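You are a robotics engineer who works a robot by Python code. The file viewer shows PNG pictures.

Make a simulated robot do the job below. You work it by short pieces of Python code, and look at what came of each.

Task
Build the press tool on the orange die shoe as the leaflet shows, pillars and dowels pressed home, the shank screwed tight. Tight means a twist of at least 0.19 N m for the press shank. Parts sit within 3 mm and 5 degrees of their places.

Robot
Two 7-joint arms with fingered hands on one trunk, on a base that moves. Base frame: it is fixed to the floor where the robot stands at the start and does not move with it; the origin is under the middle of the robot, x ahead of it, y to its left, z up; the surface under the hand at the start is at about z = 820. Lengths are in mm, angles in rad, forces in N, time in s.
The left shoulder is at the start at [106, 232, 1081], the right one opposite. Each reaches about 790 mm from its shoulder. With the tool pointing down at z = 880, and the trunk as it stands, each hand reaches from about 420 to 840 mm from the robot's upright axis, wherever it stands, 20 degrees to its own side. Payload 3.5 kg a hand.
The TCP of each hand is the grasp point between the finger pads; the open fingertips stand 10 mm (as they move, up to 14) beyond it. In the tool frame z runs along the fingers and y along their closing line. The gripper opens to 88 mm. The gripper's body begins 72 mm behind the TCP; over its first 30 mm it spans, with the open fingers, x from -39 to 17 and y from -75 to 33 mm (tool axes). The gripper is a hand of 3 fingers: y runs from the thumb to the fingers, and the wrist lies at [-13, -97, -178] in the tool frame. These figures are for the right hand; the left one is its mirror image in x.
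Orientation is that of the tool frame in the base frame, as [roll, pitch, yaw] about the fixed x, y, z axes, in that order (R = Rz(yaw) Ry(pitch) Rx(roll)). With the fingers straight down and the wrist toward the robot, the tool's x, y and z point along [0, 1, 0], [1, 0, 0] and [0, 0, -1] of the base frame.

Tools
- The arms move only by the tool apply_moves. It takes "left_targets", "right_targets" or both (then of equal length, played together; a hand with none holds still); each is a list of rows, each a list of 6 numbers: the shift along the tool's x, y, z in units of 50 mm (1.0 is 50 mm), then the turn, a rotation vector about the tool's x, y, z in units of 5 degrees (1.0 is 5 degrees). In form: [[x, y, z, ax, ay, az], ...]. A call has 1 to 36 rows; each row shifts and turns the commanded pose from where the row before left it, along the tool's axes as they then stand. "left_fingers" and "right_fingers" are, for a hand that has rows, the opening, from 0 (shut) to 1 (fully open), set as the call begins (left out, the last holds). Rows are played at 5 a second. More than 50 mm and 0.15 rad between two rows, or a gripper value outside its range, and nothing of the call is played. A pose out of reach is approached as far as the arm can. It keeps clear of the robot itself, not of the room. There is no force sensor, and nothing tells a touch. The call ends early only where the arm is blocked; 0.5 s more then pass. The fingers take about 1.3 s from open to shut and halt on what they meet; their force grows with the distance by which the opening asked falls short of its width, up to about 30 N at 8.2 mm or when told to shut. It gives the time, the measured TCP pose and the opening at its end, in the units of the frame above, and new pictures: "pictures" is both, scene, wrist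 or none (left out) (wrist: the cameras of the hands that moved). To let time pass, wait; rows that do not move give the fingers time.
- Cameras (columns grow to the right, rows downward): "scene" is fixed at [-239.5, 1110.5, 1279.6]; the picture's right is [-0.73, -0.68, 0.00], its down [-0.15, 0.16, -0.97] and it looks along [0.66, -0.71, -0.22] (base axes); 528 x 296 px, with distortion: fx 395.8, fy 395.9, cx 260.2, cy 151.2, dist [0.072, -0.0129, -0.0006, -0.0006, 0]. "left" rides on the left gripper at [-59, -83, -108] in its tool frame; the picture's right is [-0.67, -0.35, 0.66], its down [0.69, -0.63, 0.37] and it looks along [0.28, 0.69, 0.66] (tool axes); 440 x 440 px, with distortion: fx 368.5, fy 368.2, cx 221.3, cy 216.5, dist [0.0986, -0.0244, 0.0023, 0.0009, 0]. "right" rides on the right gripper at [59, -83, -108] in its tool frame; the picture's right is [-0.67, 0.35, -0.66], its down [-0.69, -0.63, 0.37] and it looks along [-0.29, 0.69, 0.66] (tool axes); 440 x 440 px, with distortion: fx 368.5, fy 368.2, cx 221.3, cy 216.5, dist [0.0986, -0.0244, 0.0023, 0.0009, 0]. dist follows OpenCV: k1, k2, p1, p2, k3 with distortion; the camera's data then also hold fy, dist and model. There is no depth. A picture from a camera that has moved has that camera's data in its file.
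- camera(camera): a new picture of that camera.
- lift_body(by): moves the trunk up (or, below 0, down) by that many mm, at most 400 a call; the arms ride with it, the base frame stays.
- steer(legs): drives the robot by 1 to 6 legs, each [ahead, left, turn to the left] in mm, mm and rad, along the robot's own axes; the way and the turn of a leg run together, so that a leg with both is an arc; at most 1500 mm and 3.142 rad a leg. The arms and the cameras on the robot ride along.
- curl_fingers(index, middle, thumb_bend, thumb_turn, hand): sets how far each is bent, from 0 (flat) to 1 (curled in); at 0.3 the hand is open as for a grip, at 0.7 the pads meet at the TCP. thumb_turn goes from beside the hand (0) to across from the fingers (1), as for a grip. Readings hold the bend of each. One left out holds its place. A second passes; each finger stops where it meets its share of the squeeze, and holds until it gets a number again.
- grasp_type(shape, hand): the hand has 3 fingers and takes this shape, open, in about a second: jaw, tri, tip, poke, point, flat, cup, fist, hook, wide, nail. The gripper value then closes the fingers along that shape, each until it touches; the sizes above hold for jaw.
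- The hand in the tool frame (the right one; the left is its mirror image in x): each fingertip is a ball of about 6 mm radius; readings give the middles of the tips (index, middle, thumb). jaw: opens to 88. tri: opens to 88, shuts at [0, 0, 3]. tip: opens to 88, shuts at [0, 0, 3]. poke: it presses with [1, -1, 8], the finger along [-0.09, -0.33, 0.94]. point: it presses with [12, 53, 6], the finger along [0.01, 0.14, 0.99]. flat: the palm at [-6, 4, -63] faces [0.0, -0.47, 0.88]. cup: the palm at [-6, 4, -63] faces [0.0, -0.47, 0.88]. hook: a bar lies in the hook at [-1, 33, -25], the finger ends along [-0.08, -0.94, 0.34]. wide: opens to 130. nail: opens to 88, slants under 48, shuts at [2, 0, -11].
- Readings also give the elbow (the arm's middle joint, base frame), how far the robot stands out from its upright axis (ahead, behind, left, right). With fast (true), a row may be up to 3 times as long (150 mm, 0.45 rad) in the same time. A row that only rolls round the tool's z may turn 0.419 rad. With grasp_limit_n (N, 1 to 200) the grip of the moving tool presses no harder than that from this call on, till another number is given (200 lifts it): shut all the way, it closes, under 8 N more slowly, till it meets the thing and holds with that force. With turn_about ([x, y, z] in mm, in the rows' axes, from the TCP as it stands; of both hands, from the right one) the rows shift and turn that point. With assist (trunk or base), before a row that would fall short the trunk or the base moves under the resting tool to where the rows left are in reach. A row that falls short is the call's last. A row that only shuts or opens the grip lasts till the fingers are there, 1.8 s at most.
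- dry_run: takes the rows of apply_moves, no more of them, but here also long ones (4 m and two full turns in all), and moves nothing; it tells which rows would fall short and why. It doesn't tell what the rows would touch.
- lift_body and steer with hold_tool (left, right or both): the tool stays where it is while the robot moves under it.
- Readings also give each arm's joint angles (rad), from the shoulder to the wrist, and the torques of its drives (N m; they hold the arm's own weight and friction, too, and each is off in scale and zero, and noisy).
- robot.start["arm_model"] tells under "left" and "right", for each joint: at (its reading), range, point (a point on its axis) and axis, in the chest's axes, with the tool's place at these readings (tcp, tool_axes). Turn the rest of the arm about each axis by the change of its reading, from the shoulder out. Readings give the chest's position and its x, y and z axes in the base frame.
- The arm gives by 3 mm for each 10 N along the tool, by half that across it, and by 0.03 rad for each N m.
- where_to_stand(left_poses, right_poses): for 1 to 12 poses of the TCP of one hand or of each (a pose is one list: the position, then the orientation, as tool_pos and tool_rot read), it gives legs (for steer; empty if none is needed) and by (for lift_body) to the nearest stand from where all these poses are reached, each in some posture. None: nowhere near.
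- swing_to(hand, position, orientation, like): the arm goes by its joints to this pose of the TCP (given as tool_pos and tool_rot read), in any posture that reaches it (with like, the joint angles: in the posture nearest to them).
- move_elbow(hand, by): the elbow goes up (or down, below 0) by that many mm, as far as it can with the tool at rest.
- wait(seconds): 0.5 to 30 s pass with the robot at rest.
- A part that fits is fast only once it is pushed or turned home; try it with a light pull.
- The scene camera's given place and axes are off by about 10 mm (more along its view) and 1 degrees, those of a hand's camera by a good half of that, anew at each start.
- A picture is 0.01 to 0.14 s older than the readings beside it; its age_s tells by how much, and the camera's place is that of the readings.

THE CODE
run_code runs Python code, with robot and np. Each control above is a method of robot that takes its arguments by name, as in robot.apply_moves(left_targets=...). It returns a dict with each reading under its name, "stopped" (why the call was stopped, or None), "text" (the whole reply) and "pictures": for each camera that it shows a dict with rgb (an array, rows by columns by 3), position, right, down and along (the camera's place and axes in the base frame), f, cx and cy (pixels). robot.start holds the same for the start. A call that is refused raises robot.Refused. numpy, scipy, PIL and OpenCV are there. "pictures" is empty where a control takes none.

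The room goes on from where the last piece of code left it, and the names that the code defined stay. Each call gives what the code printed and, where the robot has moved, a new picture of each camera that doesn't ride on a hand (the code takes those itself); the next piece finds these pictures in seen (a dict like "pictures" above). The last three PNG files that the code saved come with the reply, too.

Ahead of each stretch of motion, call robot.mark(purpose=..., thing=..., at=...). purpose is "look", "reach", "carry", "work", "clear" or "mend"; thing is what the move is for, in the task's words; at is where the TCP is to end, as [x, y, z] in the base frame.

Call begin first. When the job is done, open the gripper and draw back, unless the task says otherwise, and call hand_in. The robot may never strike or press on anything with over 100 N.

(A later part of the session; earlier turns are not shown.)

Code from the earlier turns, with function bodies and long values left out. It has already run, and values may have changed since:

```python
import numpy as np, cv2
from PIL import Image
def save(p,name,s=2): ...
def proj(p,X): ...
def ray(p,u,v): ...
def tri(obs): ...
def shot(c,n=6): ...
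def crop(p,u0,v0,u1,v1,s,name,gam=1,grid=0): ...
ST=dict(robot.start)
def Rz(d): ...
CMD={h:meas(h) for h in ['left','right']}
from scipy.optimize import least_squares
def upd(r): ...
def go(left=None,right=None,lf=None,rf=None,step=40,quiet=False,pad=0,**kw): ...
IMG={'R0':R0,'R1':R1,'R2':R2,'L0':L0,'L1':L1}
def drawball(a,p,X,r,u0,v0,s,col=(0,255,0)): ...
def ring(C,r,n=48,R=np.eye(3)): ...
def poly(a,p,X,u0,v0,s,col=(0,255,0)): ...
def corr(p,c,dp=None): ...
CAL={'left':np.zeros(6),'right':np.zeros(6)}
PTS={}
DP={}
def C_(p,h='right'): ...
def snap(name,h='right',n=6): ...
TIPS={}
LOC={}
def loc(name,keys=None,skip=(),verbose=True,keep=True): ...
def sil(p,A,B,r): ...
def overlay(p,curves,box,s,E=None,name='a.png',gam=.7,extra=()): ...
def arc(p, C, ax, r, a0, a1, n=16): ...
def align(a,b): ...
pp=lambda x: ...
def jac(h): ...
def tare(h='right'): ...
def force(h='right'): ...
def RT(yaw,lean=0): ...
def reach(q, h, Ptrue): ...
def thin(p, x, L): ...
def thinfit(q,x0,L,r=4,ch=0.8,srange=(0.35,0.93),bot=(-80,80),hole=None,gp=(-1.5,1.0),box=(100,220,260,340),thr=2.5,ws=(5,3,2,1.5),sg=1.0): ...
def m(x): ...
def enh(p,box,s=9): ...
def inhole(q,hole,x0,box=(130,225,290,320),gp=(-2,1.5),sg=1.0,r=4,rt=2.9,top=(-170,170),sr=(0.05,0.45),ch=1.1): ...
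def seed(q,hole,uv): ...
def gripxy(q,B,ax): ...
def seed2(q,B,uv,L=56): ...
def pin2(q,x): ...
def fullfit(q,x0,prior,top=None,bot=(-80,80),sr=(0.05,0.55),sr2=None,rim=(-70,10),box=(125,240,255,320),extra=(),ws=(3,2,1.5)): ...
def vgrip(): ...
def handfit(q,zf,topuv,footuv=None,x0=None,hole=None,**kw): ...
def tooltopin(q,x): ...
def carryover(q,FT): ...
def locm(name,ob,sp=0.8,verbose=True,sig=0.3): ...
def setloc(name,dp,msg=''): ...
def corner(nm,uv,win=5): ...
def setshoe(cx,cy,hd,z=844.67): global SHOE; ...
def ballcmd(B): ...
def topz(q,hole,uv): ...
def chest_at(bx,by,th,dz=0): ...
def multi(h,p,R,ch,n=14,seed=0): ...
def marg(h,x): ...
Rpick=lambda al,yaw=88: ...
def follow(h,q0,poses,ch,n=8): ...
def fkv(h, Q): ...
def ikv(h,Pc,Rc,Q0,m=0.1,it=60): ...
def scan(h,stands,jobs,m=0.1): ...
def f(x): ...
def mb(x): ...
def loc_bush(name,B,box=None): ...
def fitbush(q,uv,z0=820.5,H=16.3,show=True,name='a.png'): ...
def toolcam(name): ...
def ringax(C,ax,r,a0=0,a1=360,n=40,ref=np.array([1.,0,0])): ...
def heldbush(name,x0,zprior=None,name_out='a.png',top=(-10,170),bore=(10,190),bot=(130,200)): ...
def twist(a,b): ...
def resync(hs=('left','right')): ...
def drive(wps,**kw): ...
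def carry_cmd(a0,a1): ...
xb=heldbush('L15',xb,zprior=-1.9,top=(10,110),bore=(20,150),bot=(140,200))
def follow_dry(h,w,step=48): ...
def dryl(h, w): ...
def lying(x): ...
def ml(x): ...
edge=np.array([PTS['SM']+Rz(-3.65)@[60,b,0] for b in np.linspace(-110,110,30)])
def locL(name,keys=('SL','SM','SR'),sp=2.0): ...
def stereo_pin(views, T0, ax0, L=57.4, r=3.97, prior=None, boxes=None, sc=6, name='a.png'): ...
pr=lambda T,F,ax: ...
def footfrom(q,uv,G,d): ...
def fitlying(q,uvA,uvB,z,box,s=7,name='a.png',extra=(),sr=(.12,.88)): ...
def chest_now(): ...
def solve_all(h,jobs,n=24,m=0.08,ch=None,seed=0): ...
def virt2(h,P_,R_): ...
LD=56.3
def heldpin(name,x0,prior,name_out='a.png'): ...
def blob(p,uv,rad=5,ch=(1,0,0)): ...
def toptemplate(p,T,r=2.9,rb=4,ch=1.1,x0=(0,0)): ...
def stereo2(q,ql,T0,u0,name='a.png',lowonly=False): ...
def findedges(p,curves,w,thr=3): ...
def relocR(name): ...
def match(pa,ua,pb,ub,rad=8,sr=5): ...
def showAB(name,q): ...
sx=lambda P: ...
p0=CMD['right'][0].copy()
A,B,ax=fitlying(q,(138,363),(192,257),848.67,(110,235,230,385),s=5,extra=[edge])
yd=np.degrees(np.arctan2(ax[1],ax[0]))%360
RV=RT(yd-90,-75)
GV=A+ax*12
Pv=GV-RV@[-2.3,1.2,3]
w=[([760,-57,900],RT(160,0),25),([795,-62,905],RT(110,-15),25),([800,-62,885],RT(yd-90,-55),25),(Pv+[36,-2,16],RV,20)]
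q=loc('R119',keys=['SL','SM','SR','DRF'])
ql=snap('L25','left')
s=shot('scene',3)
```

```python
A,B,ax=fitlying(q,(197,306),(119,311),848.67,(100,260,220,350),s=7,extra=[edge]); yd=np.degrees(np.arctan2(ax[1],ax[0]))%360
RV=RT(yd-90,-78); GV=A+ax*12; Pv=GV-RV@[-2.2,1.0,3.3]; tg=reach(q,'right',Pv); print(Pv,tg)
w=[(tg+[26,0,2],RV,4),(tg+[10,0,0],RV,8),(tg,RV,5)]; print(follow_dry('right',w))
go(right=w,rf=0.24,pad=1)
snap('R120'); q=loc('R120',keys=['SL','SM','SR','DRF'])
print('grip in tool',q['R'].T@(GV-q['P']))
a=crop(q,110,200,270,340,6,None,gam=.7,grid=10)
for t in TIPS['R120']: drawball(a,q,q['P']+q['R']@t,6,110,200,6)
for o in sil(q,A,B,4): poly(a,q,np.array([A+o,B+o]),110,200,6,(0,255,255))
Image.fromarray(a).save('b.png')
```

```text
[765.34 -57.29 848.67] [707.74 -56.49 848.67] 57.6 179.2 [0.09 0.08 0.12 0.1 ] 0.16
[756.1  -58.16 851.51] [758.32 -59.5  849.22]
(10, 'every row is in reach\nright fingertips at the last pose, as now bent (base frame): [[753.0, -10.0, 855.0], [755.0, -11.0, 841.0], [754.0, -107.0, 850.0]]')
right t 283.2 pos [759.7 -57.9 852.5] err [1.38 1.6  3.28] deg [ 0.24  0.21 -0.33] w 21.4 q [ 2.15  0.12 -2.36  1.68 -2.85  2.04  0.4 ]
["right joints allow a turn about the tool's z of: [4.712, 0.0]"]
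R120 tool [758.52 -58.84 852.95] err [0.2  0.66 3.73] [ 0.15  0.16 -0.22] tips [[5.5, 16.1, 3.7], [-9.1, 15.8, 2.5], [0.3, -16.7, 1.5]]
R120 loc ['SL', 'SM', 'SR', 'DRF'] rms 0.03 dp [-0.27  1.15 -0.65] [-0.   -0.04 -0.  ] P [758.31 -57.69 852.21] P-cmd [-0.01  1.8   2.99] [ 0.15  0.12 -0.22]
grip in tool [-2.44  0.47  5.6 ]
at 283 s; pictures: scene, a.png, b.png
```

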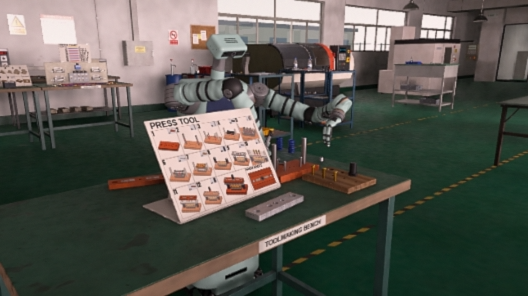

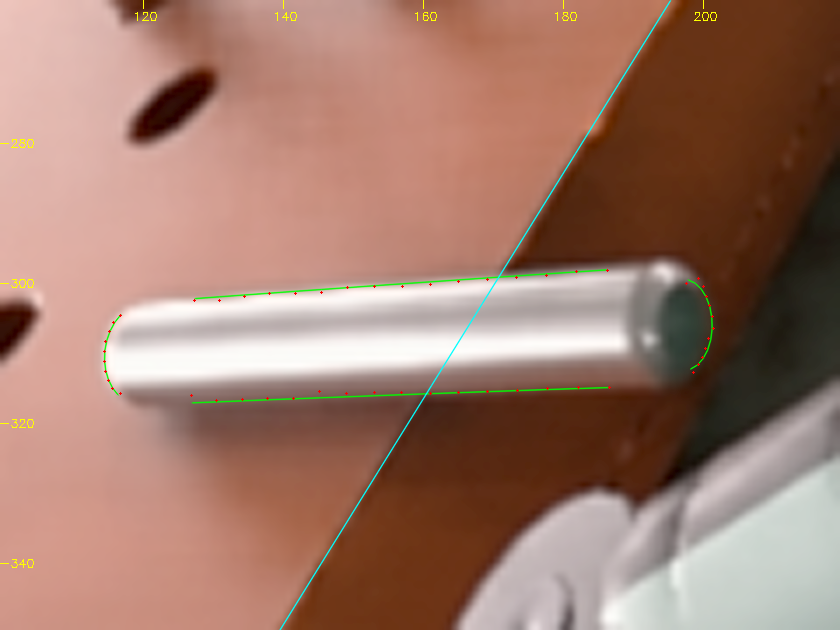

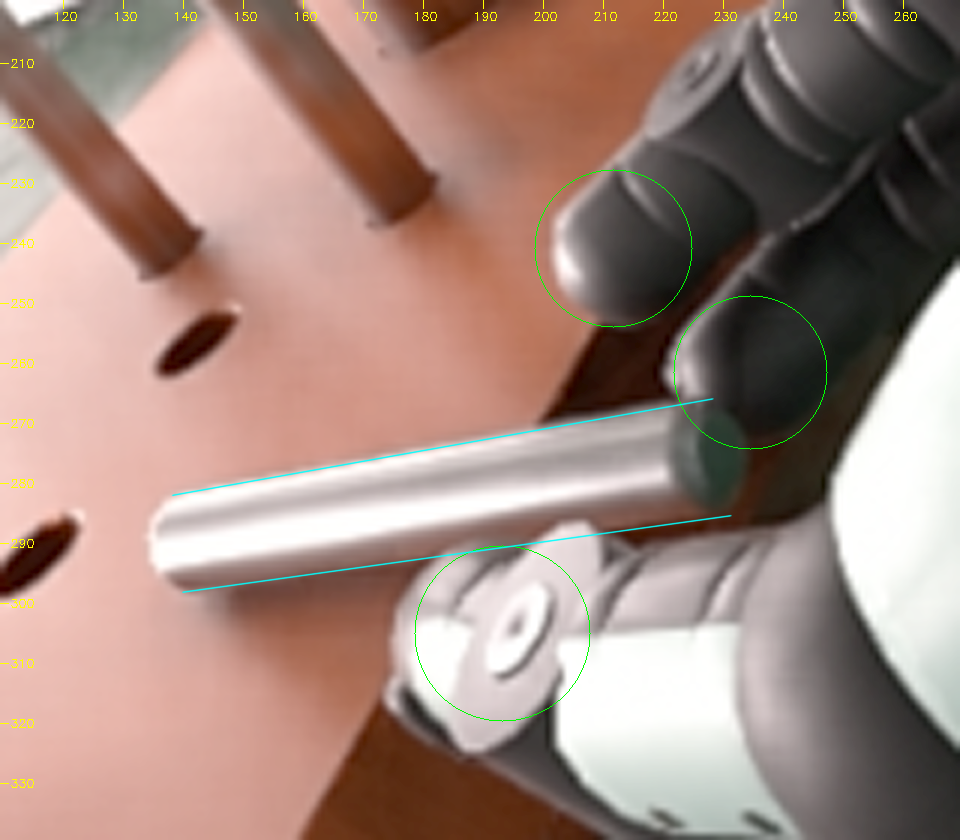

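```python
go(right=[(CMD['right'][0]+[-2.8,-0.3,-0.3],None,3)],rf=0.06,grasp_limit_n=9,pad=1); print(ST['right_bend'])
q=snap('R121',n=3); a=crop(q,110,200,270,340,4,None,gam=.7,grid=20)
upd(robot.curl_fingers(index=0.702,middle=0.702,thumb_bend=0.704,hand='right')); print(ST['right_bend'],ST['right_gripper_width'])
snap('R122'); q=loc('R122',keys=['SL','SM','SR','DRF']); b=crop(q,110,200,270,340,4,None,gam=.7,grid=20)
Image.fromarray(np.hstack([a,b])).save('a.png'); ql=snap('L26','left'); crop(ql,260,0,400,110,8,'b.png',gam=.7,grid=10)
```

```text
right t 284.1 pos [756.5 -58.4 852.4] err [0.98 1.4  3.48] deg [ 0.08  0.09 -0.41] w 8.7 q [ 2.15  0.11 -2.36  1.67 -2.85  2.03  0.4 ]
["right joints allow a turn about the tool's z of: [4.712, 0.0]"]
[0.67, 0.67, 0.65, 1.0]
R121 tool [755.37 -58.09 851.74] err [-0.15  1.71  2.82] [ 0.19  0.12 -0.28] tips [[5.0, 7.8, 2.4], [-9.5, 10.3, 2.8], [1.1, -9.8, 2.1]]
[0.69, 0.68, 0.69, 1.0] 0.6
R122 tool [755.06 -58.28 851.86] err [-0.46  1.52  2.94] [ 0.21  0.11 -0.27] tips [[4.8, 5.4, 4.1], [-9.0, 7.1, 3.5], [-1.6, -7.5, 3.1]]
R122 loc ['SL', 'SM', 'SR', 'DRF'] rms 0.05 dp [-0.22  0.49  0.29] [-0.01  0.02 -0.02] P [754.84 -57.77 852.18] P-cmd [-0.68  2.03  3.26] [ 0.2   0.13 -0.29]
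L26 tool [ 678.86 -311.4   902.36] err [-1.14 -1.4   2.36] [-0.15  0.08  0.2 ] tips [[-5.3, 10.7, 4.2], [9.2, 10.4, 4.0], [-0.6, -13.8, 2.8]]
at 286 s; pictures: scene, a.png, b.png
```

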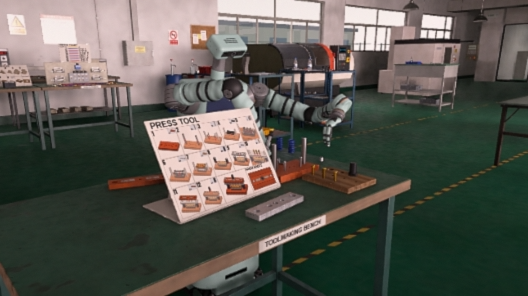

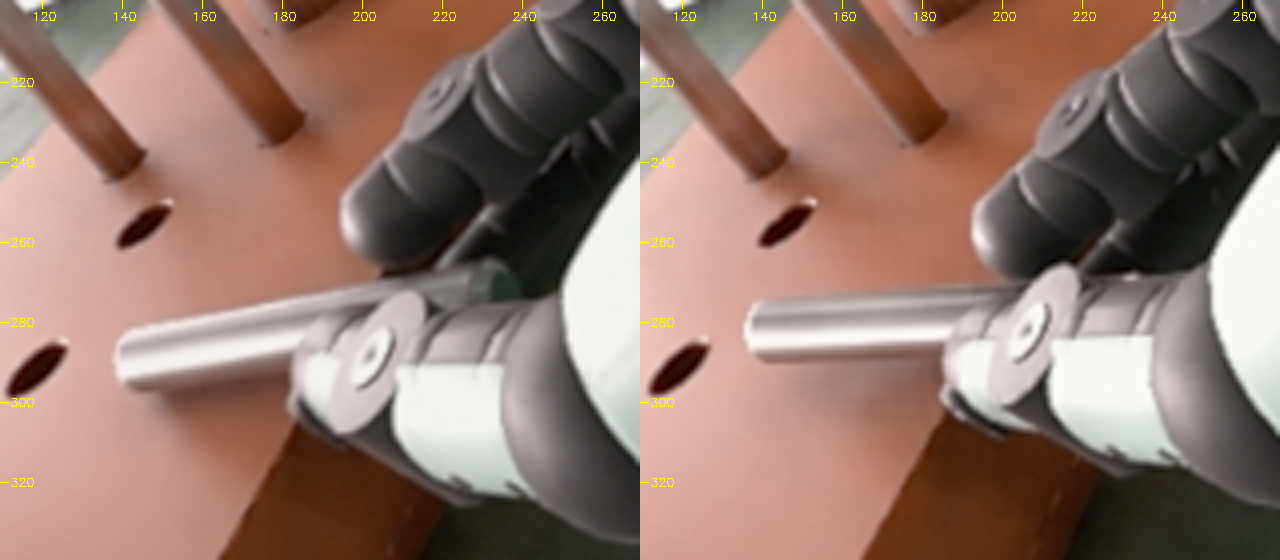

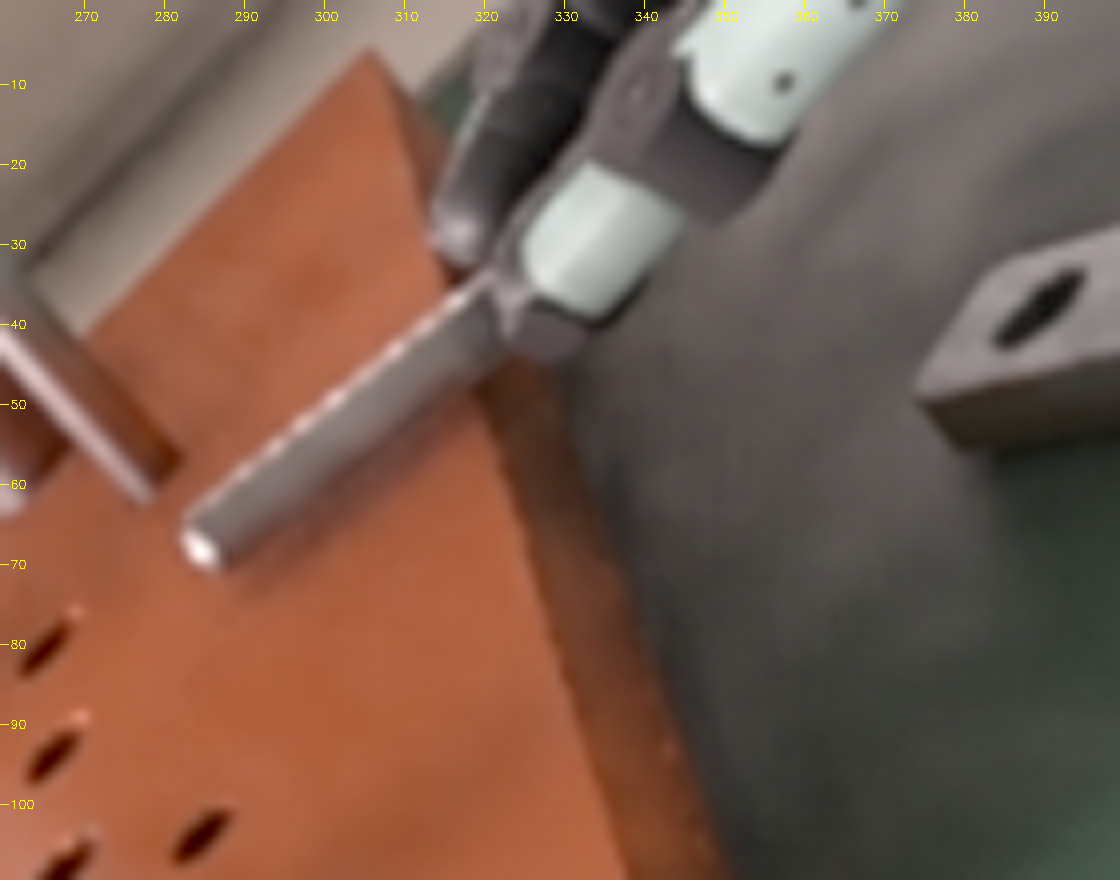

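```python
def locL2(name):
    p=C_(IMG[name],'left'); p1=corr(IMG[name],CAL['left'],DP['L23']); ob=[]
    for k in ('SM','SR','DRF'):
        u=blob(p,blob(p,proj(p1,PTS[k])[0])); 
        if np.linalg.norm(u-proj(p1,PTS[k])[0])<3.5: ob.append((k,u))
    return locm(name,ob,sp=1.2,sig=0.2)
ql=locL2('L26')
def stereoV(q,ql,F0,u0,rng=((3,30),(3,30)),name='a.png',prior=None,ex=()):
    # F: foot, u: unit vector from foot to gripped end
    u0=np.array(u0,float)/np.linalg.norm(u0); e1=np.cross(u0,[0.3,0.9,0.1]); e1/=np.linalg.norm(e1); e2=np.cross(u0,e1)
    def geo(x):
        u=u0+x[3]*e1+x[4]*e2; return x[:3],u/np.linalg.norm(u)
    def mk(p,r):
        def m(x):
            F,u=geo(x); return [F+o+np.linspace(*r,12)[:,None]*u for o in sil(p,F,F+LD*u,3.97)]+[arc(p,F+u*0.6,u,3.6,-55,55,8)]
        return m
    x=np.r_[F0,0,0]; vs=[(p,mk(p,r)) for p,r in zip((q,ql),rng) if p is not None]
    for w in (3,2,1.3,1.0):
        data=[(p,m)+findedges(p,m(x),w) for p,m in vs]
        f=lambda y:np.r_[np.concatenate([((proj(p,np.vstack(m(y)))-E)*N).sum(1)[ok]/0.35 for p,m,E,N,ok in data]),(y[:3]-F0)/4,prior(*geo(y)) if prior else []]
        s_=least_squares(f,x,loss='soft_l1',f_scale=1.5,x_scale=[1,1,1,.02,.02]); x=s_.x
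    F,u=geo(x); ims=[]
    for (p,m,E,N,ok) in data:
        hw=60 if p is q else 40; c=proj(p,F+u*20)[0].astype(int); u0_=int(np.clip(c[0]-hw,0,440-2*hw)); v0=int(np.clip(c[1]-hw,0,440-2*hw))
        a=overlay(p,m(x),(u0_,v0,u0_+2*hw,v0+2*hw),8,E[ok],name=None,extra=list(ex)); ims.append(cv2.resize(a,(680,680)))
    Image.fromarray(np.hstack(ims)).save(name); Ft=q['R'].T@(F-q['P']); ut=q['R'].T@u
    print('F',F,'u',u.round(3),'rms',np.sqrt(np.mean(s_.fun**2)).round(2),'| tool F',Ft,'dir',(-ut).round(3),'at z=3',Ft+ut*(3-Ft[2])/ut[2],'top z',(Ft+ut*LD)[2].round(1)); return F,u
F0,e_=tri([(q,138.5,282),(ql,284.5,67.5)]); print(F0,e_)
G=q['P']+q['R']@[-3,1,3]
F,u=stereoV(q,ql,F0,G-F0)
```

```text
L26 rms 0.19 dp [ 0.44  0.   -0.75] [-0.03 -0.01 -0.07] P [ 679.42 -311.32  901.56] P-cmd [-0.58 -1.32  1.56]
[708.08 -56.25 853.59] [array([0.1, 0.1]), array([-0., -0.])]
F [709.21 -55.65 853.  ] u [ 0.97 -0.22  0.01] rms 1.19 | tool F [10.19  1.26 44.51] dir [0.19 0.2  0.96] at z=3 [ 1.99 -7.55  3.  ] top z -9.6
at 286 s; pictures: a.png
```

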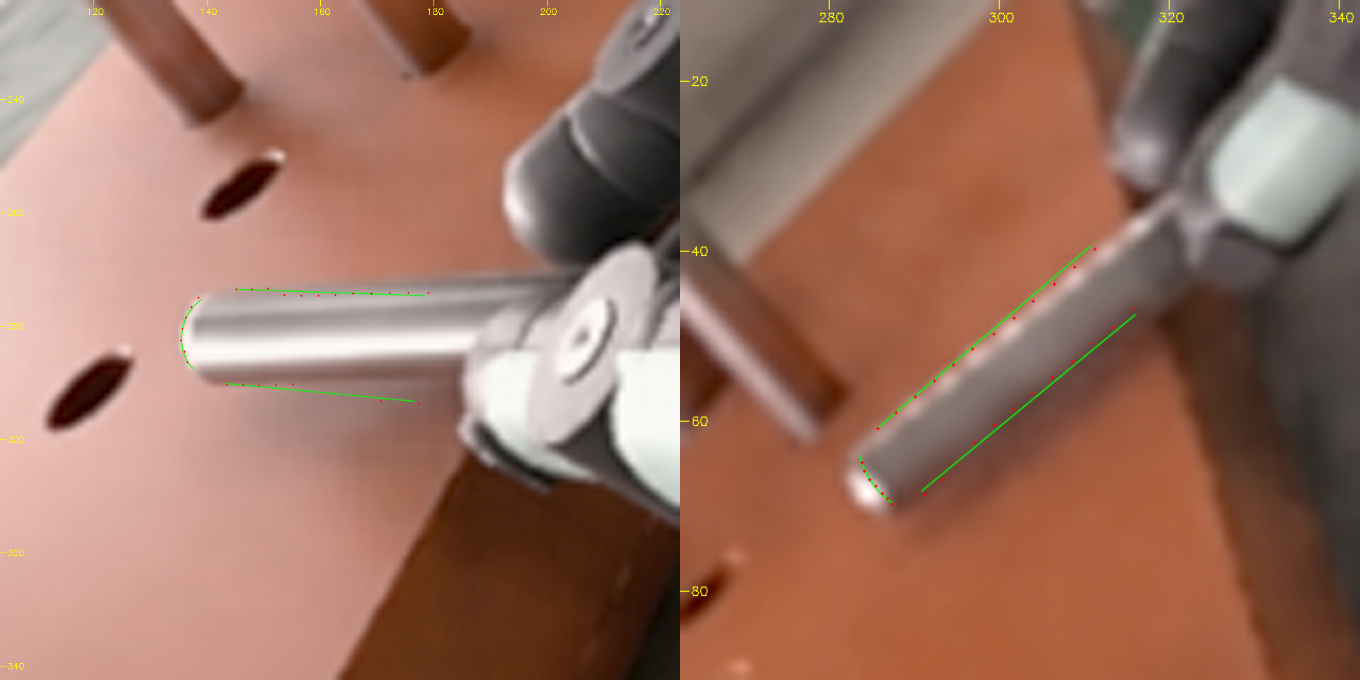

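```python
for g in ([-4.7,1.8,3],[-3,2.5,3]):
    G=q['P']+q['R']@g
    F,u=stereoV(q,ql,F0,G-F0,rng=((3,28),(4,30)),prior=lambda F,u:np.cross(u,G-F)/1.5)
    t=(738.7-F[0])/u[0]; print('height at edge',(F+u*t)[2]-848.67)
a=crop(q,170,230,260,310,10,None,gam=.6,grid=10)
for t in TIPS['R122']: drawball(a,q,q['P']+q['R']@t,6,170,230,10)
for o in sil(q,F,F+u*LD,4): poly(a,q,np.array([F+o,F+u*LD+o]),170,230,10,(0,255,255))
Image.fromarray(a).save('b.png')
```

```text
F [709.15 -55.79 853.09] u [ 0.98 -0.18 -0.02] rms 1.48 | tool F [10.29  1.12 44.55] dir [0.22 0.16 0.96] at z=3 [ 0.81 -5.76  3.  ] top z -9.6
height at edge 3.890893657429956
F [708.22 -56.09 852.75] u [ 0.99  0.08 -0.08] rms 1.16 | tool F [10.15  0.81 45.52] dir [ 0.28 -0.1   0.95] at z=3 [-2.37  5.14  3.  ] top z -8.2
height at edge 1.6776141015623125
at 286 s; pictures: a.png, b.png
```

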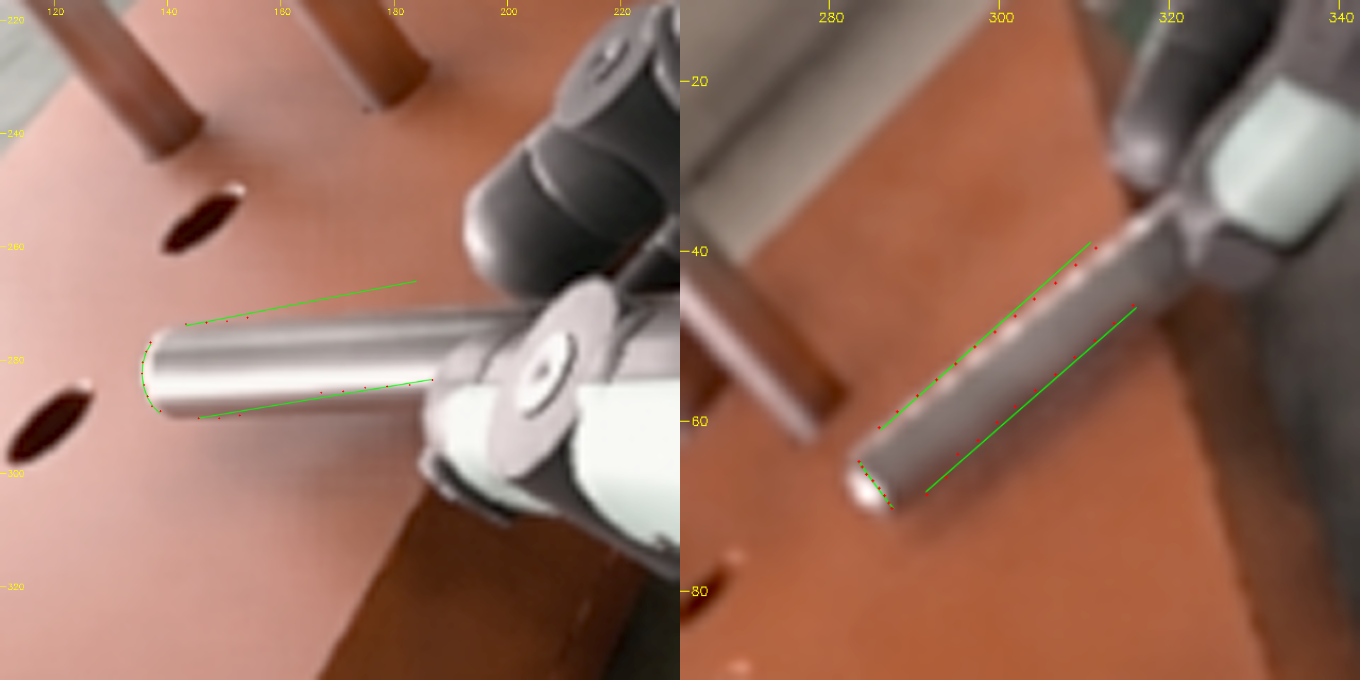

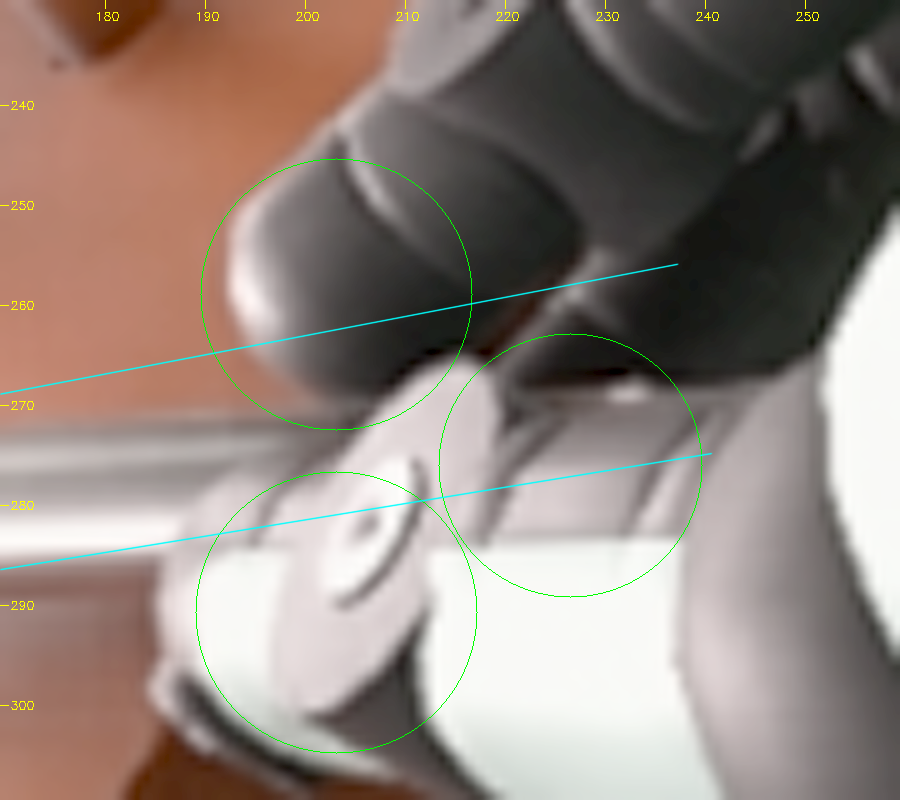

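```python
def plane(p,a,b): n=np.cross(ray(p,*a),ray(p,*b)); n/=np.linalg.norm(n); return n,n@p['position']
def line2(pl1,pl2,near):
    u=np.cross(pl1[0],pl2[0]); s=np.linalg.norm(u); u/=s; X=np.linalg.solve(np.array([pl1[0],pl2[0],u]),[pl1[1],pl2[1],u@near]); return X,u,s
pr1=plane(q,(140,282.2),(232,277.7)); pl1=plane(ql,(285,67.3),(318,39.7)); X,u,s_=line2(pr1,pl1,F0); u*=np.sign(u[0]); print(X,u,s_)
Ft=q['R'].T@(X-q['P']); ut=q['R'].T@u; print('at z=3',Ft+ut*(3-Ft[2])/ut[2],'edge height',(X+u*(738.7-X[0])/u[0])[2]-848.67)
# the right view alone: where the axis crosses the fingertip plane
n=q['R'].T@pr1[0]; d=pr1[1]-pr1[0]@q['P']
for xx in (-6,-5,-4,-3,-2): print(xx,(d-n[0]*xx-n[2]*3)/n[1])
crop(ql,275,20,340,80,14,'a.png',gam=.8,grid=10)
```

```text
[708.08 -56.16 853.35] [ 1.   -0.08 -0.05] 0.4160691155309031
at z=3 [-0.29 -2.13  3.  ] edge height 3.225620441554611
-6 3.082413097665182
-5 2.1691321184099444
-4 1.2558511391547074
-3 0.3425701598994706
-2 -0.5707108193557666
at 286 s; pictures: a.png
```

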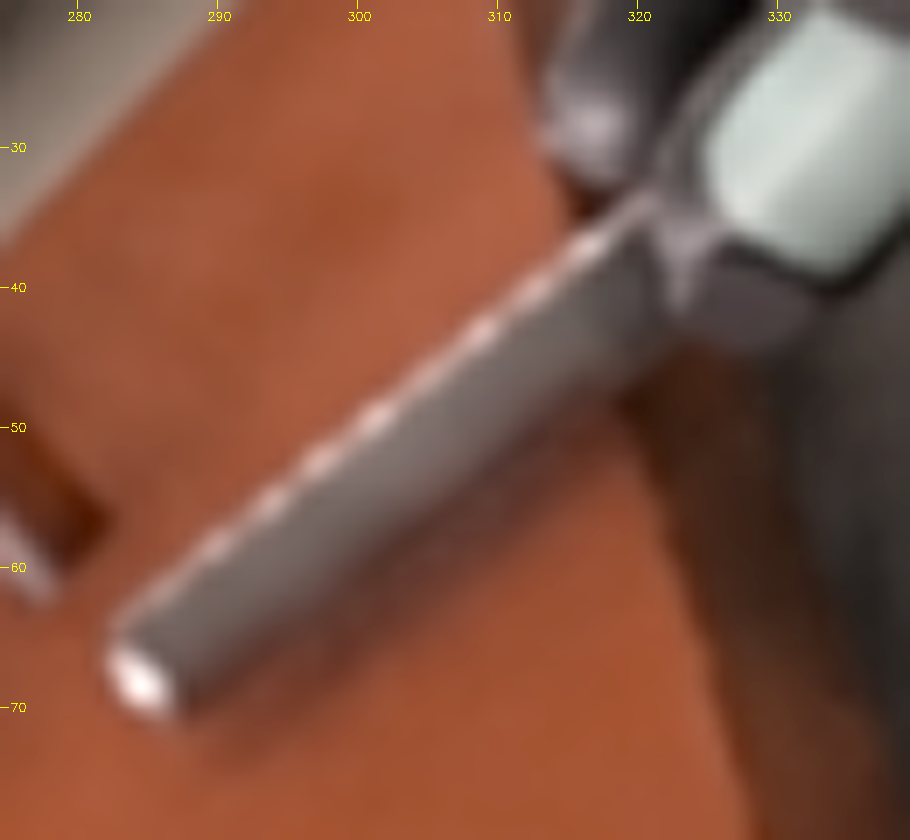

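```python
Ft=np.array([10.8,0.8,45.5]); RS=RT(176,18.3); off=np.array([2.0,-1.8,-2.0]); tg=PTS['SM']+[0,0,12]-RS@Ft+off; print(tg)
p0=CMD['right'][0].copy()
w=[(p0+[2,0,12],RT(90,-76),6),([765,-60,900],RT(95,-45),20),([745,-58,912],RT(125,-5),25),([700,-54,912],RT(170,16),25),(tg,RS,15)]
print(follow_dry('right',w))
robot.mark(purpose='mend',thing='dowel (straighten in slug hole)',at=(tg-[0,0,25]).tolist())
go(right=w,pad=0); print(ST['right_bend'])
snap('R123'); q=loc('R123',keys=['SL','SM','SR','DRF']); crop(q,60,180,280,400,4,'a.png',gam=.7,grid=20)
ql=snap('L27','left'); crop(ql,200,0,320,120,8,'b.png',gam=.7,grid=10)
```

```text
[681.52 -56.28 901.26]
(24, 'every row is in reach\nright fingertips at the last pose, as now bent (base frame): [[674.0, -58.0, 898.0], [674.0, -45.0, 902.0], [688.0, -54.0, 900.0]]')
right t 290.9 pos [680.  -54.4 903. ] err [-1.52  1.88  1.74] deg [0.24 0.4  0.  ] w 0.1 q [ 2.27  0.47 -2.13  1.29 -1.96  1.13 -2.26]
["right joints allow a turn about the tool's z of: [0.698, -0.524]"]
[0.69, 0.7, 0.7, 1.0]
R123 tool [681.54 -54.55 903.45] err [0.02 1.72 2.19] [ 0.3   0.2  -0.04] tips [[4.8, 5.4, 4.1], [-8.8, 5.0, 3.3], [-0.1, -8.0, 2.4]]
R123 loc ['SL', 'SM', 'DRF'] rms 0.04 dp [-1.27  0.6  -0.5 ] [-0.05  0.03 -0.01] P [680.24 -54.01 902.91] P-cmd [-1.28  2.27  1.65] [ 0.26  0.23 -0.06]
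L27 tool [ 678.31 -311.24  900.88] err [-1.69 -1.24  0.88] [-0.04  0.04  0.14] tips [[-5.3, 8.4, 3.6], [9.2, 10.4, 4.0], [-0.6, -13.8, 2.8]]
at 291 s; pictures: scene, a.png, b.png
```

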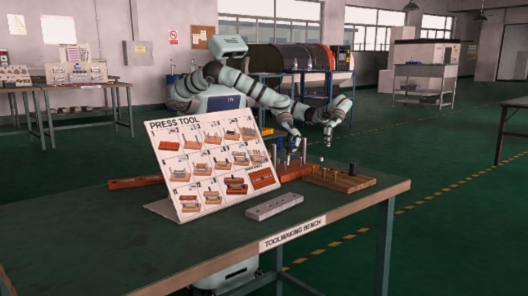

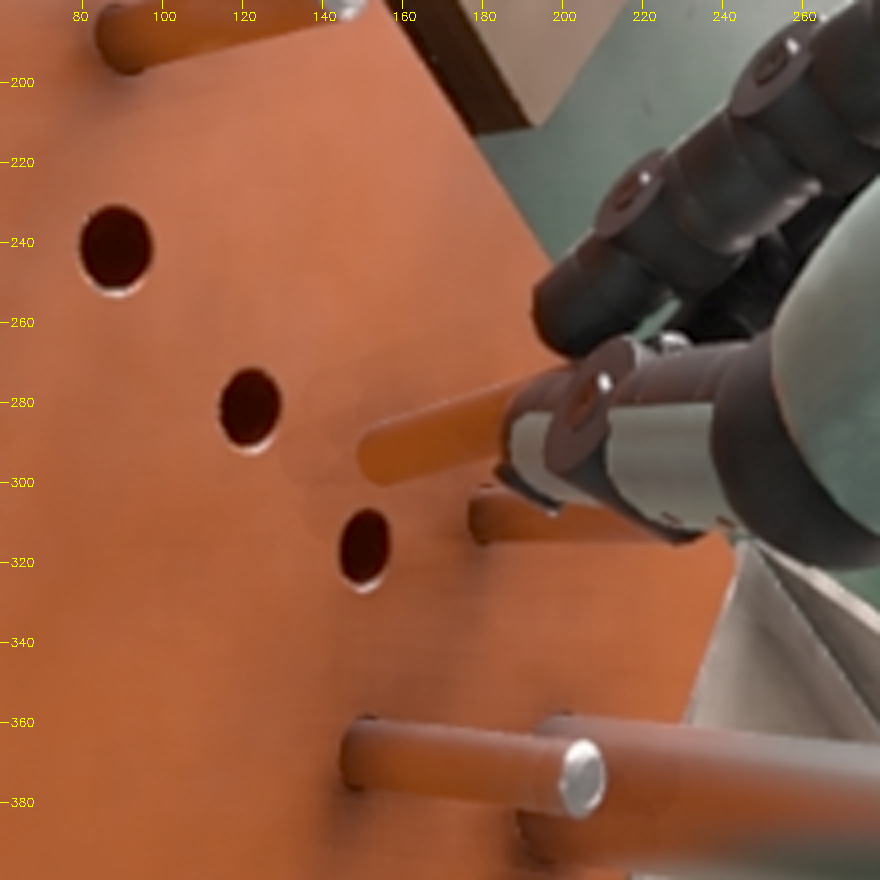

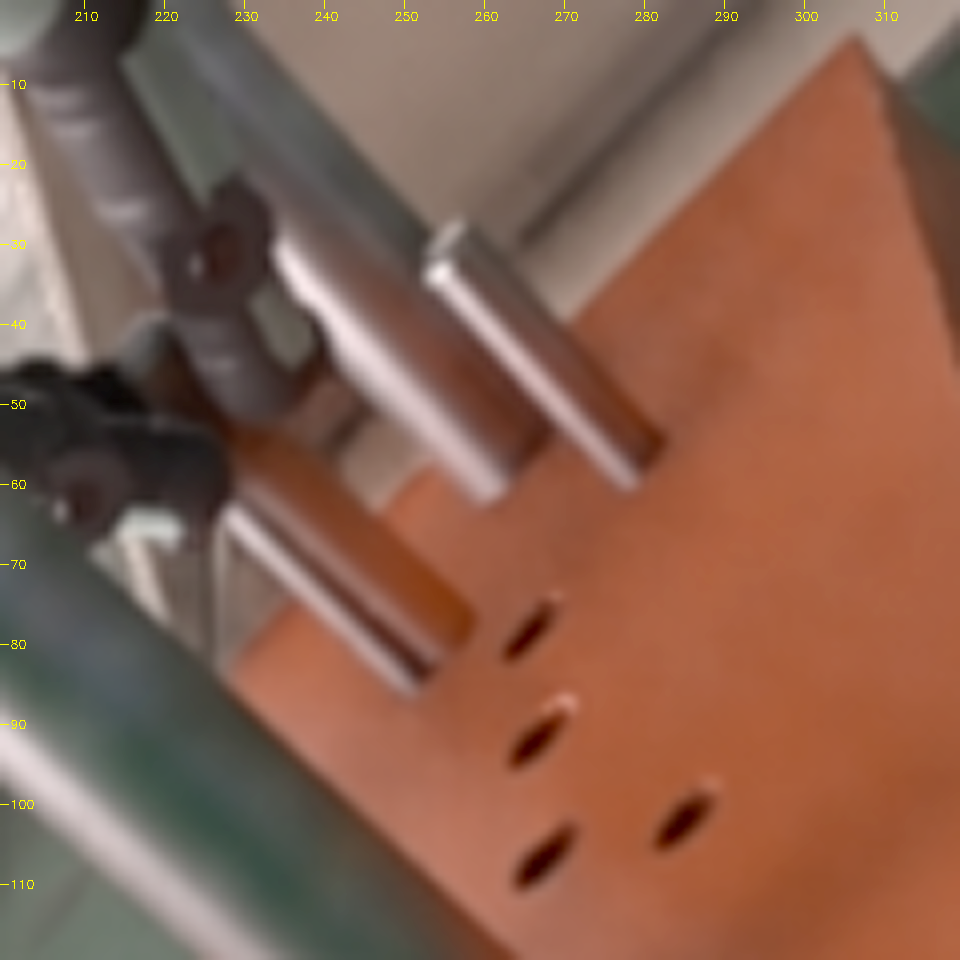

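```python
ql=locL2('L27')
F0,e_=tri([(q,154.8,293.5),(ql,256.0,79.5)]); print(F0,e_)
G=q['P']+q['R']@[-2.8,0.8,3]
F,u=stereoV(q,ql,F0,G-F0,rng=((3,22),(4,28)),prior=lambda F,u:np.cross(u,G-F)/1.0,ex=[ring(PTS['SM'],4.8)])
xb=heldbush('L27',xb,zprior=-1.9,top=(10,110),bore=(20,150),bot=(140,200),name_out='b.png')
```

```text
L27 rms 0.13 dp [-0.29 -0.24 -0.8 ] [-0.04 -0.   -0.02] P [ 678.05 -311.51  900.02] P-cmd [-1.95 -1.51  0.02]
[677.34 -37.63 856.78] [array([ 0.2, -0.2]), array([ 0.1, -0. ])]
F [677.68 -37.67 856.5 ] u [ 0.02 -0.26  0.97] rms 0.81 | tool F [-0.51  3.51 49.14] dir [0.07 0.04 1.  ] at z=3 [-3.54  1.75  3.  ] top z -7.0
held bush top(tool) [ 2.42 -0.75 -1.85] tilt [ 0.36 -0.96] sd [0.16 0.2  0.19 0.01 0.01] 0.2
at 291 s; pictures: a.png, b.png
```

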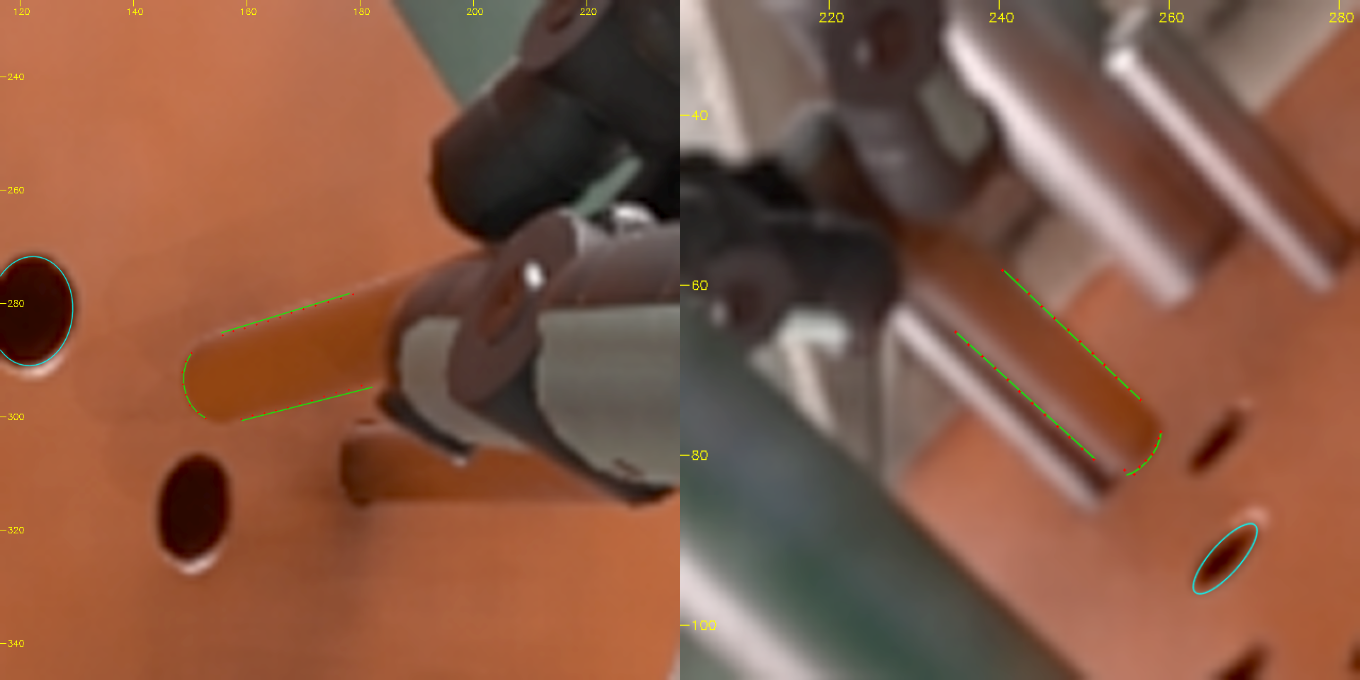

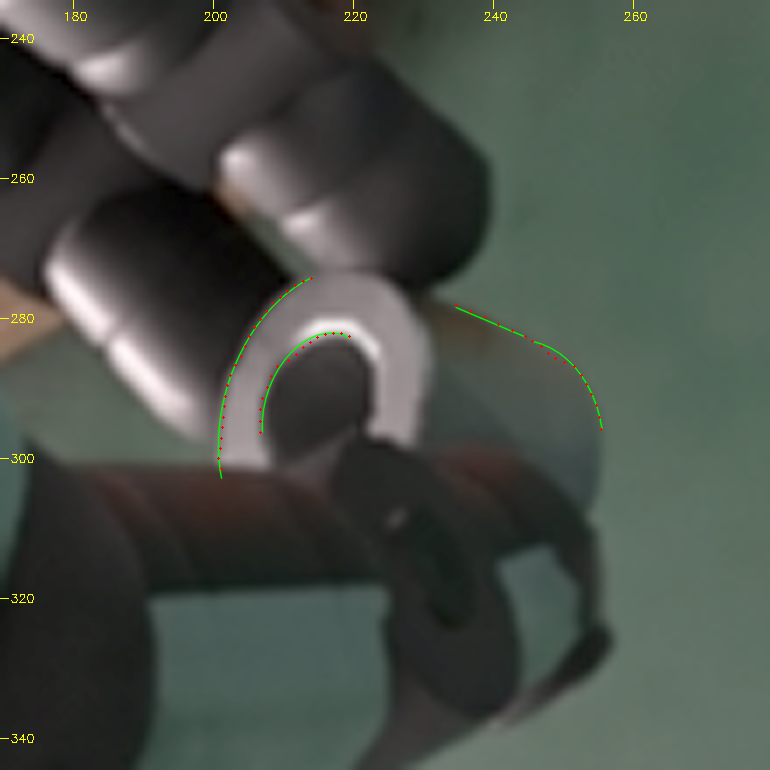

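```python
def aimV(q,F,u,target,dyaw=0):
    dR=Rz(dyaw)@align(u,np.array([0,0,1.])); off=CMD['right'][0]-q['P']
    return np.array(target)+dR@(q['P']-F)+off, dR@CMD['right'][1], dR
tg,Rn,dR=aimV(q,F,u,PTS['DRF']+[0,0,7],-12); print(tg)
robot.mark(purpose='carry',thing='dowel (far right)',at=(tg-[0,0,14]).tolist())
go(right=[(tg+[0,4,5],Rn,15),(tg,Rn,5)],pad=1); print(ST['right_bend'])
Ft=q['R'].T@(F-q['P']); ut=q['R'].T@u
snap('R124'); q=loc('R124',keys=['SL','SM','SR','DRF']); snap('L28','left'); ql=locL2('L28')
G=q['P']+q['R']@[-3.3,1.4,3]
F,u=stereoV(q,ql,q['P']+q['R']@Ft,q['R']@ut,rng=((3,22),(4,28)),prior=lambda F,u:np.cross(u,G-F)/1.0,ex=[ring(PTS['DRF'],4)]); print(F-PTS['DRF'])
```

```text
[ 696.95 -102.83  899.11]
right t 292.7 pos [ 694.7 -101.3  901.7] err [-2.25  1.53  2.59] deg [ 0.08  0.11 -0.39] w 0.1 q [ 2.24  0.47 -2.02  1.29 -1.9   1.16 -2.01]
["right joints allow a turn about the tool's z of: [0.698, -0.698]"]
[0.69, 0.7, 0.7, 1.0]
R124 tool [ 695.23 -103.2   900.5 ] err [-1.72 -0.37  1.38] [ 0.12  0.03 -0.34] tips [[4.8, 5.4, 4.1], [-8.8, 5.0, 3.3], [-0.1, -8.0, 2.4]]
R124 loc ['SL', 'DRF'] rms 0.04 dp [-0.77  2.12  0.33] [0.07 0.06 0.02] P [ 694.32 -100.95  901.  ] P-cmd [-2.63  1.88  1.88] [ 0.19  0.09 -0.32]
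L28 tool [ 678.41 -311.33  900.89] err [-1.59 -1.33  0.89] [-0.03  0.04  0.15] tips [[-5.3, 8.4, 3.6], [9.2, 10.4, 4.0], [-0.6, -13.8, 2.8]]
L28 rms 0.19 dp [ 0.23 -0.8  -0.67] [-0.02  0.    0.01] P [ 678.61 -312.18  900.2 ] P-cmd [-1.39 -2.18  0.2 ]
F [694.52 -96.51 852.12] u [-0.   -0.05  1.  ] rms 0.98 | tool F [-1.2   2.95 48.98] dir [0.01 0.05 1.  ] at z=3 [-1.78  0.61  3.  ] top z -7.2
[-0.58  0.01  7.45]
at 293 s; pictures: scene, a.png
```

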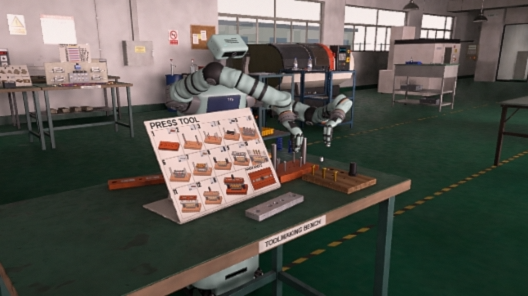

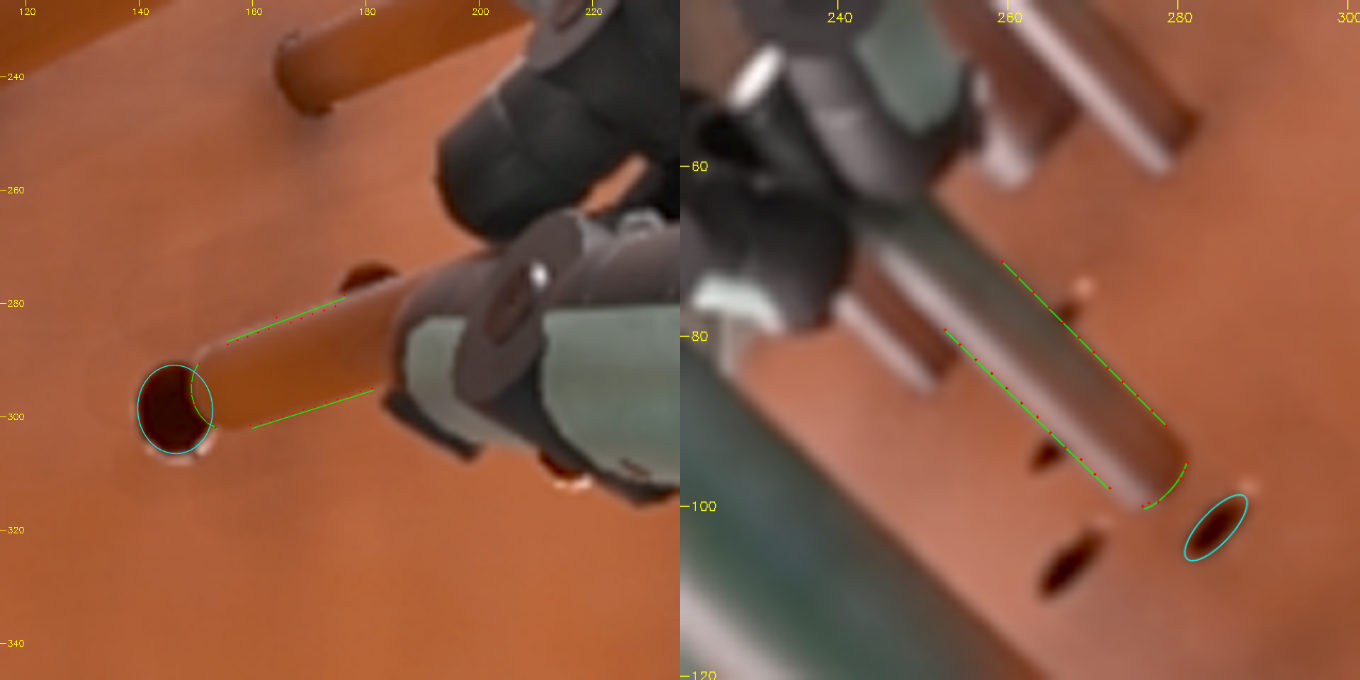

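```python
um=u+np.array([0,0.015,0]); um/=np.linalg.norm(um)
tg,Rn,dR=aimV(q,F,um,PTS['DRF']+[0,0,1.5])
go(right=[(tg,Rn,3)],pad=1)
Ft=q['R'].T@(F-q['P']); ut=q['R'].T@um
snap('R125'); q=loc('R125',keys=['SL','SM','SR']); ql=snap('L29','left'); ql['position']=LOC['L28']['position']
for k in ('right','down','along'): ql[k]=LOC['L28'][k]
G=q['P']+q['R']@[-3.0,1.2,3]
F,u=stereoV(q,ql,q['P']+q['R']@Ft,q['R']@ut,rng=((5,22),(5,28)),prior=lambda F,u:np.cross(u,G-F)/0.7,ex=[ring(PTS['DRF'],4)]); print(F-PTS['DRF'])
```

```text
right t 294.0 pos [ 694.3 -100.1  894.7] err [-3.37  0.91  1.4 ] deg [ 0.2   0.14 -0.35] w 0.1 q [ 2.22  0.5  -2.01  1.32 -1.91  1.12 -1.97]
["right joints allow a turn about the tool's z of: [0.873, -0.698]"]
R125 tool [695.99 -99.45 894.72] err [-1.68  1.55  1.43] [ 0.26  0.05 -0.38] tips [[4.8, 5.4, 4.1], [-8.8, 5.0, 3.3], [-0.1, -8.0, 2.4]]
R125 loc ['SL'] rms 0.01 dp [-0.45 -0.23 -0.01] [-0.02  0.03  0.04] P [695.41 -99.77 894.73] P-cmd [-2.26  1.24  1.43] [ 0.24  0.08 -0.34]
L29 tool [ 678.31 -311.33  900.69] err [-1.69 -1.33  0.69] [-0.02  0.03  0.15] tips [[-5.3, 8.4, 3.6], [9.2, 10.4, 4.0], [-0.6, -13.8, 2.8]]
F [695.77 -97.79 844.69] u [ 0.01 -0.03  1.  ] rms 0.79 | tool F [-0.6   2.52 50.01] dir [0.01 0.06 1.  ] at z=3 [-0.91 -0.44  3.  ] top z -6.2
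[ 0.67 -1.27  0.02]
at 294 s; pictures: scene, a.png
```

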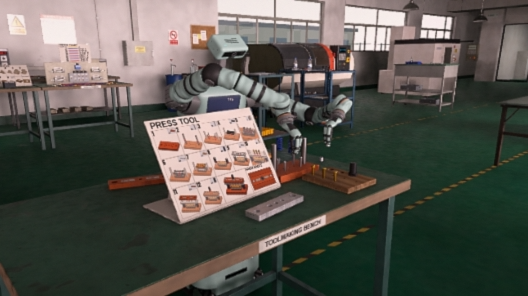

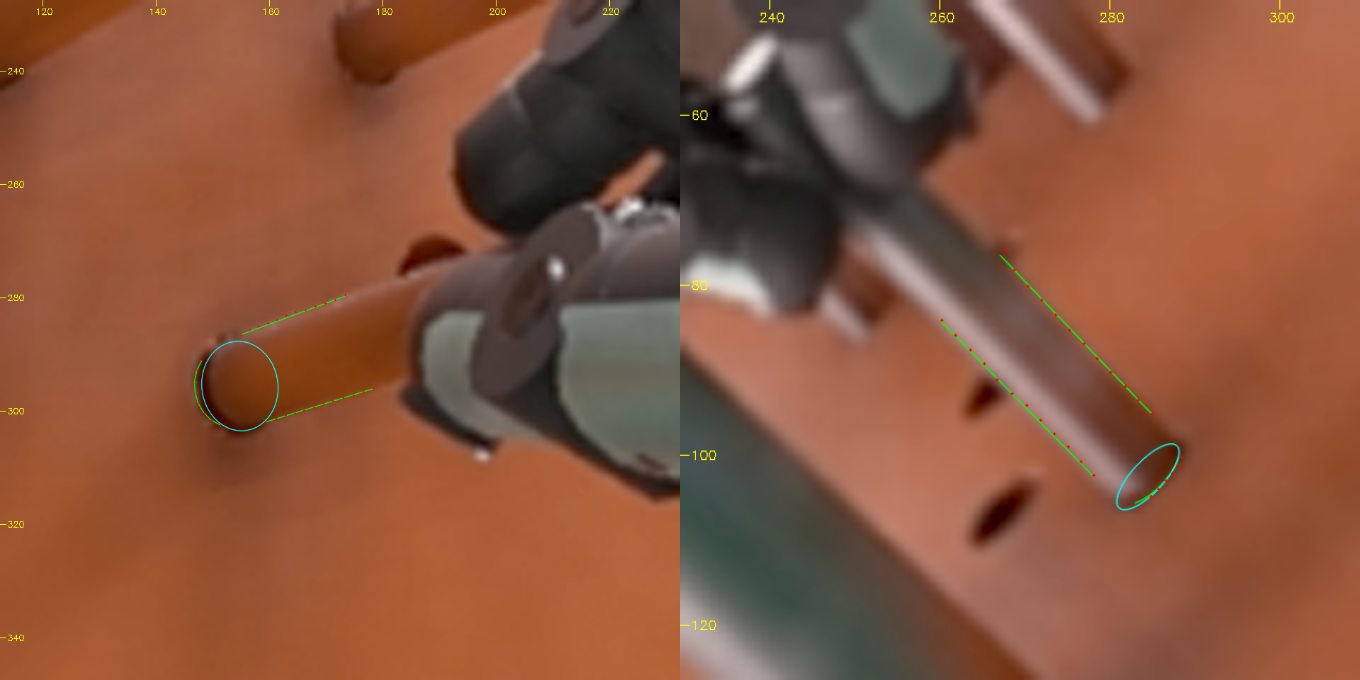

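```python
tare()
go(right=[(CMD['right'][0]+[0,0,-5],None,2.5)],pad=1); force()
snap('R126'); q=loc('R126',keys=['SL','SM','SR']); a=crop(q,130,230,250,330,5,None,gam=.7,grid=20); poly(a,q,ring(PTS['DRF'],4),130,230,5)
ql=snap('L30','left'); b=crop(ql,225,40,305,120,6,None,gam=.7,grid=20)
Image.fromarray(np.hstack([a[:480],b])).save('a.png')
```

```text
right t 294.7 pos [ 694.8 -101.3  890.2] err [-2.87 -0.29  1.9 ] deg [ 0.25  0.13 -0.24] w 0.1 q [ 2.21  0.5  -2.02  1.32 -1.92  1.12 -1.96]
["right joints allow a turn about the tool's z of: [0.873, -0.698]"]
force on thing ~ [-0.3 -0.6  0.5] dtau [ 0.4  -0.09  0.33  0.04 -0.09 -0.07  0.11]
R126 tool [ 694.57 -101.13  889.73] err [-3.11 -0.13  1.43] [ 0.21  0.02 -0.39] tips [[4.8, 5.4, 4.1], [-8.8, 5.0, 3.3], [-0.1, -8.0, 2.4]]
R126 loc [] rms None dp [0. 0. 0.] [0. 0. 0.] P [ 694.57 -101.13  889.73] P-cmd [-3.11 -0.13  1.43] [ 0.21  0.02 -0.39]
L30 tool [ 678.22 -311.34  900.67] err [-1.78 -1.34  0.67] [-0.03  0.02  0.15] tips [[-5.3, 8.4, 3.6], [9.2, 10.4, 4.0], [-0.6, -13.8, 2.8]]
at 295 s; pictures: scene, a.png
```

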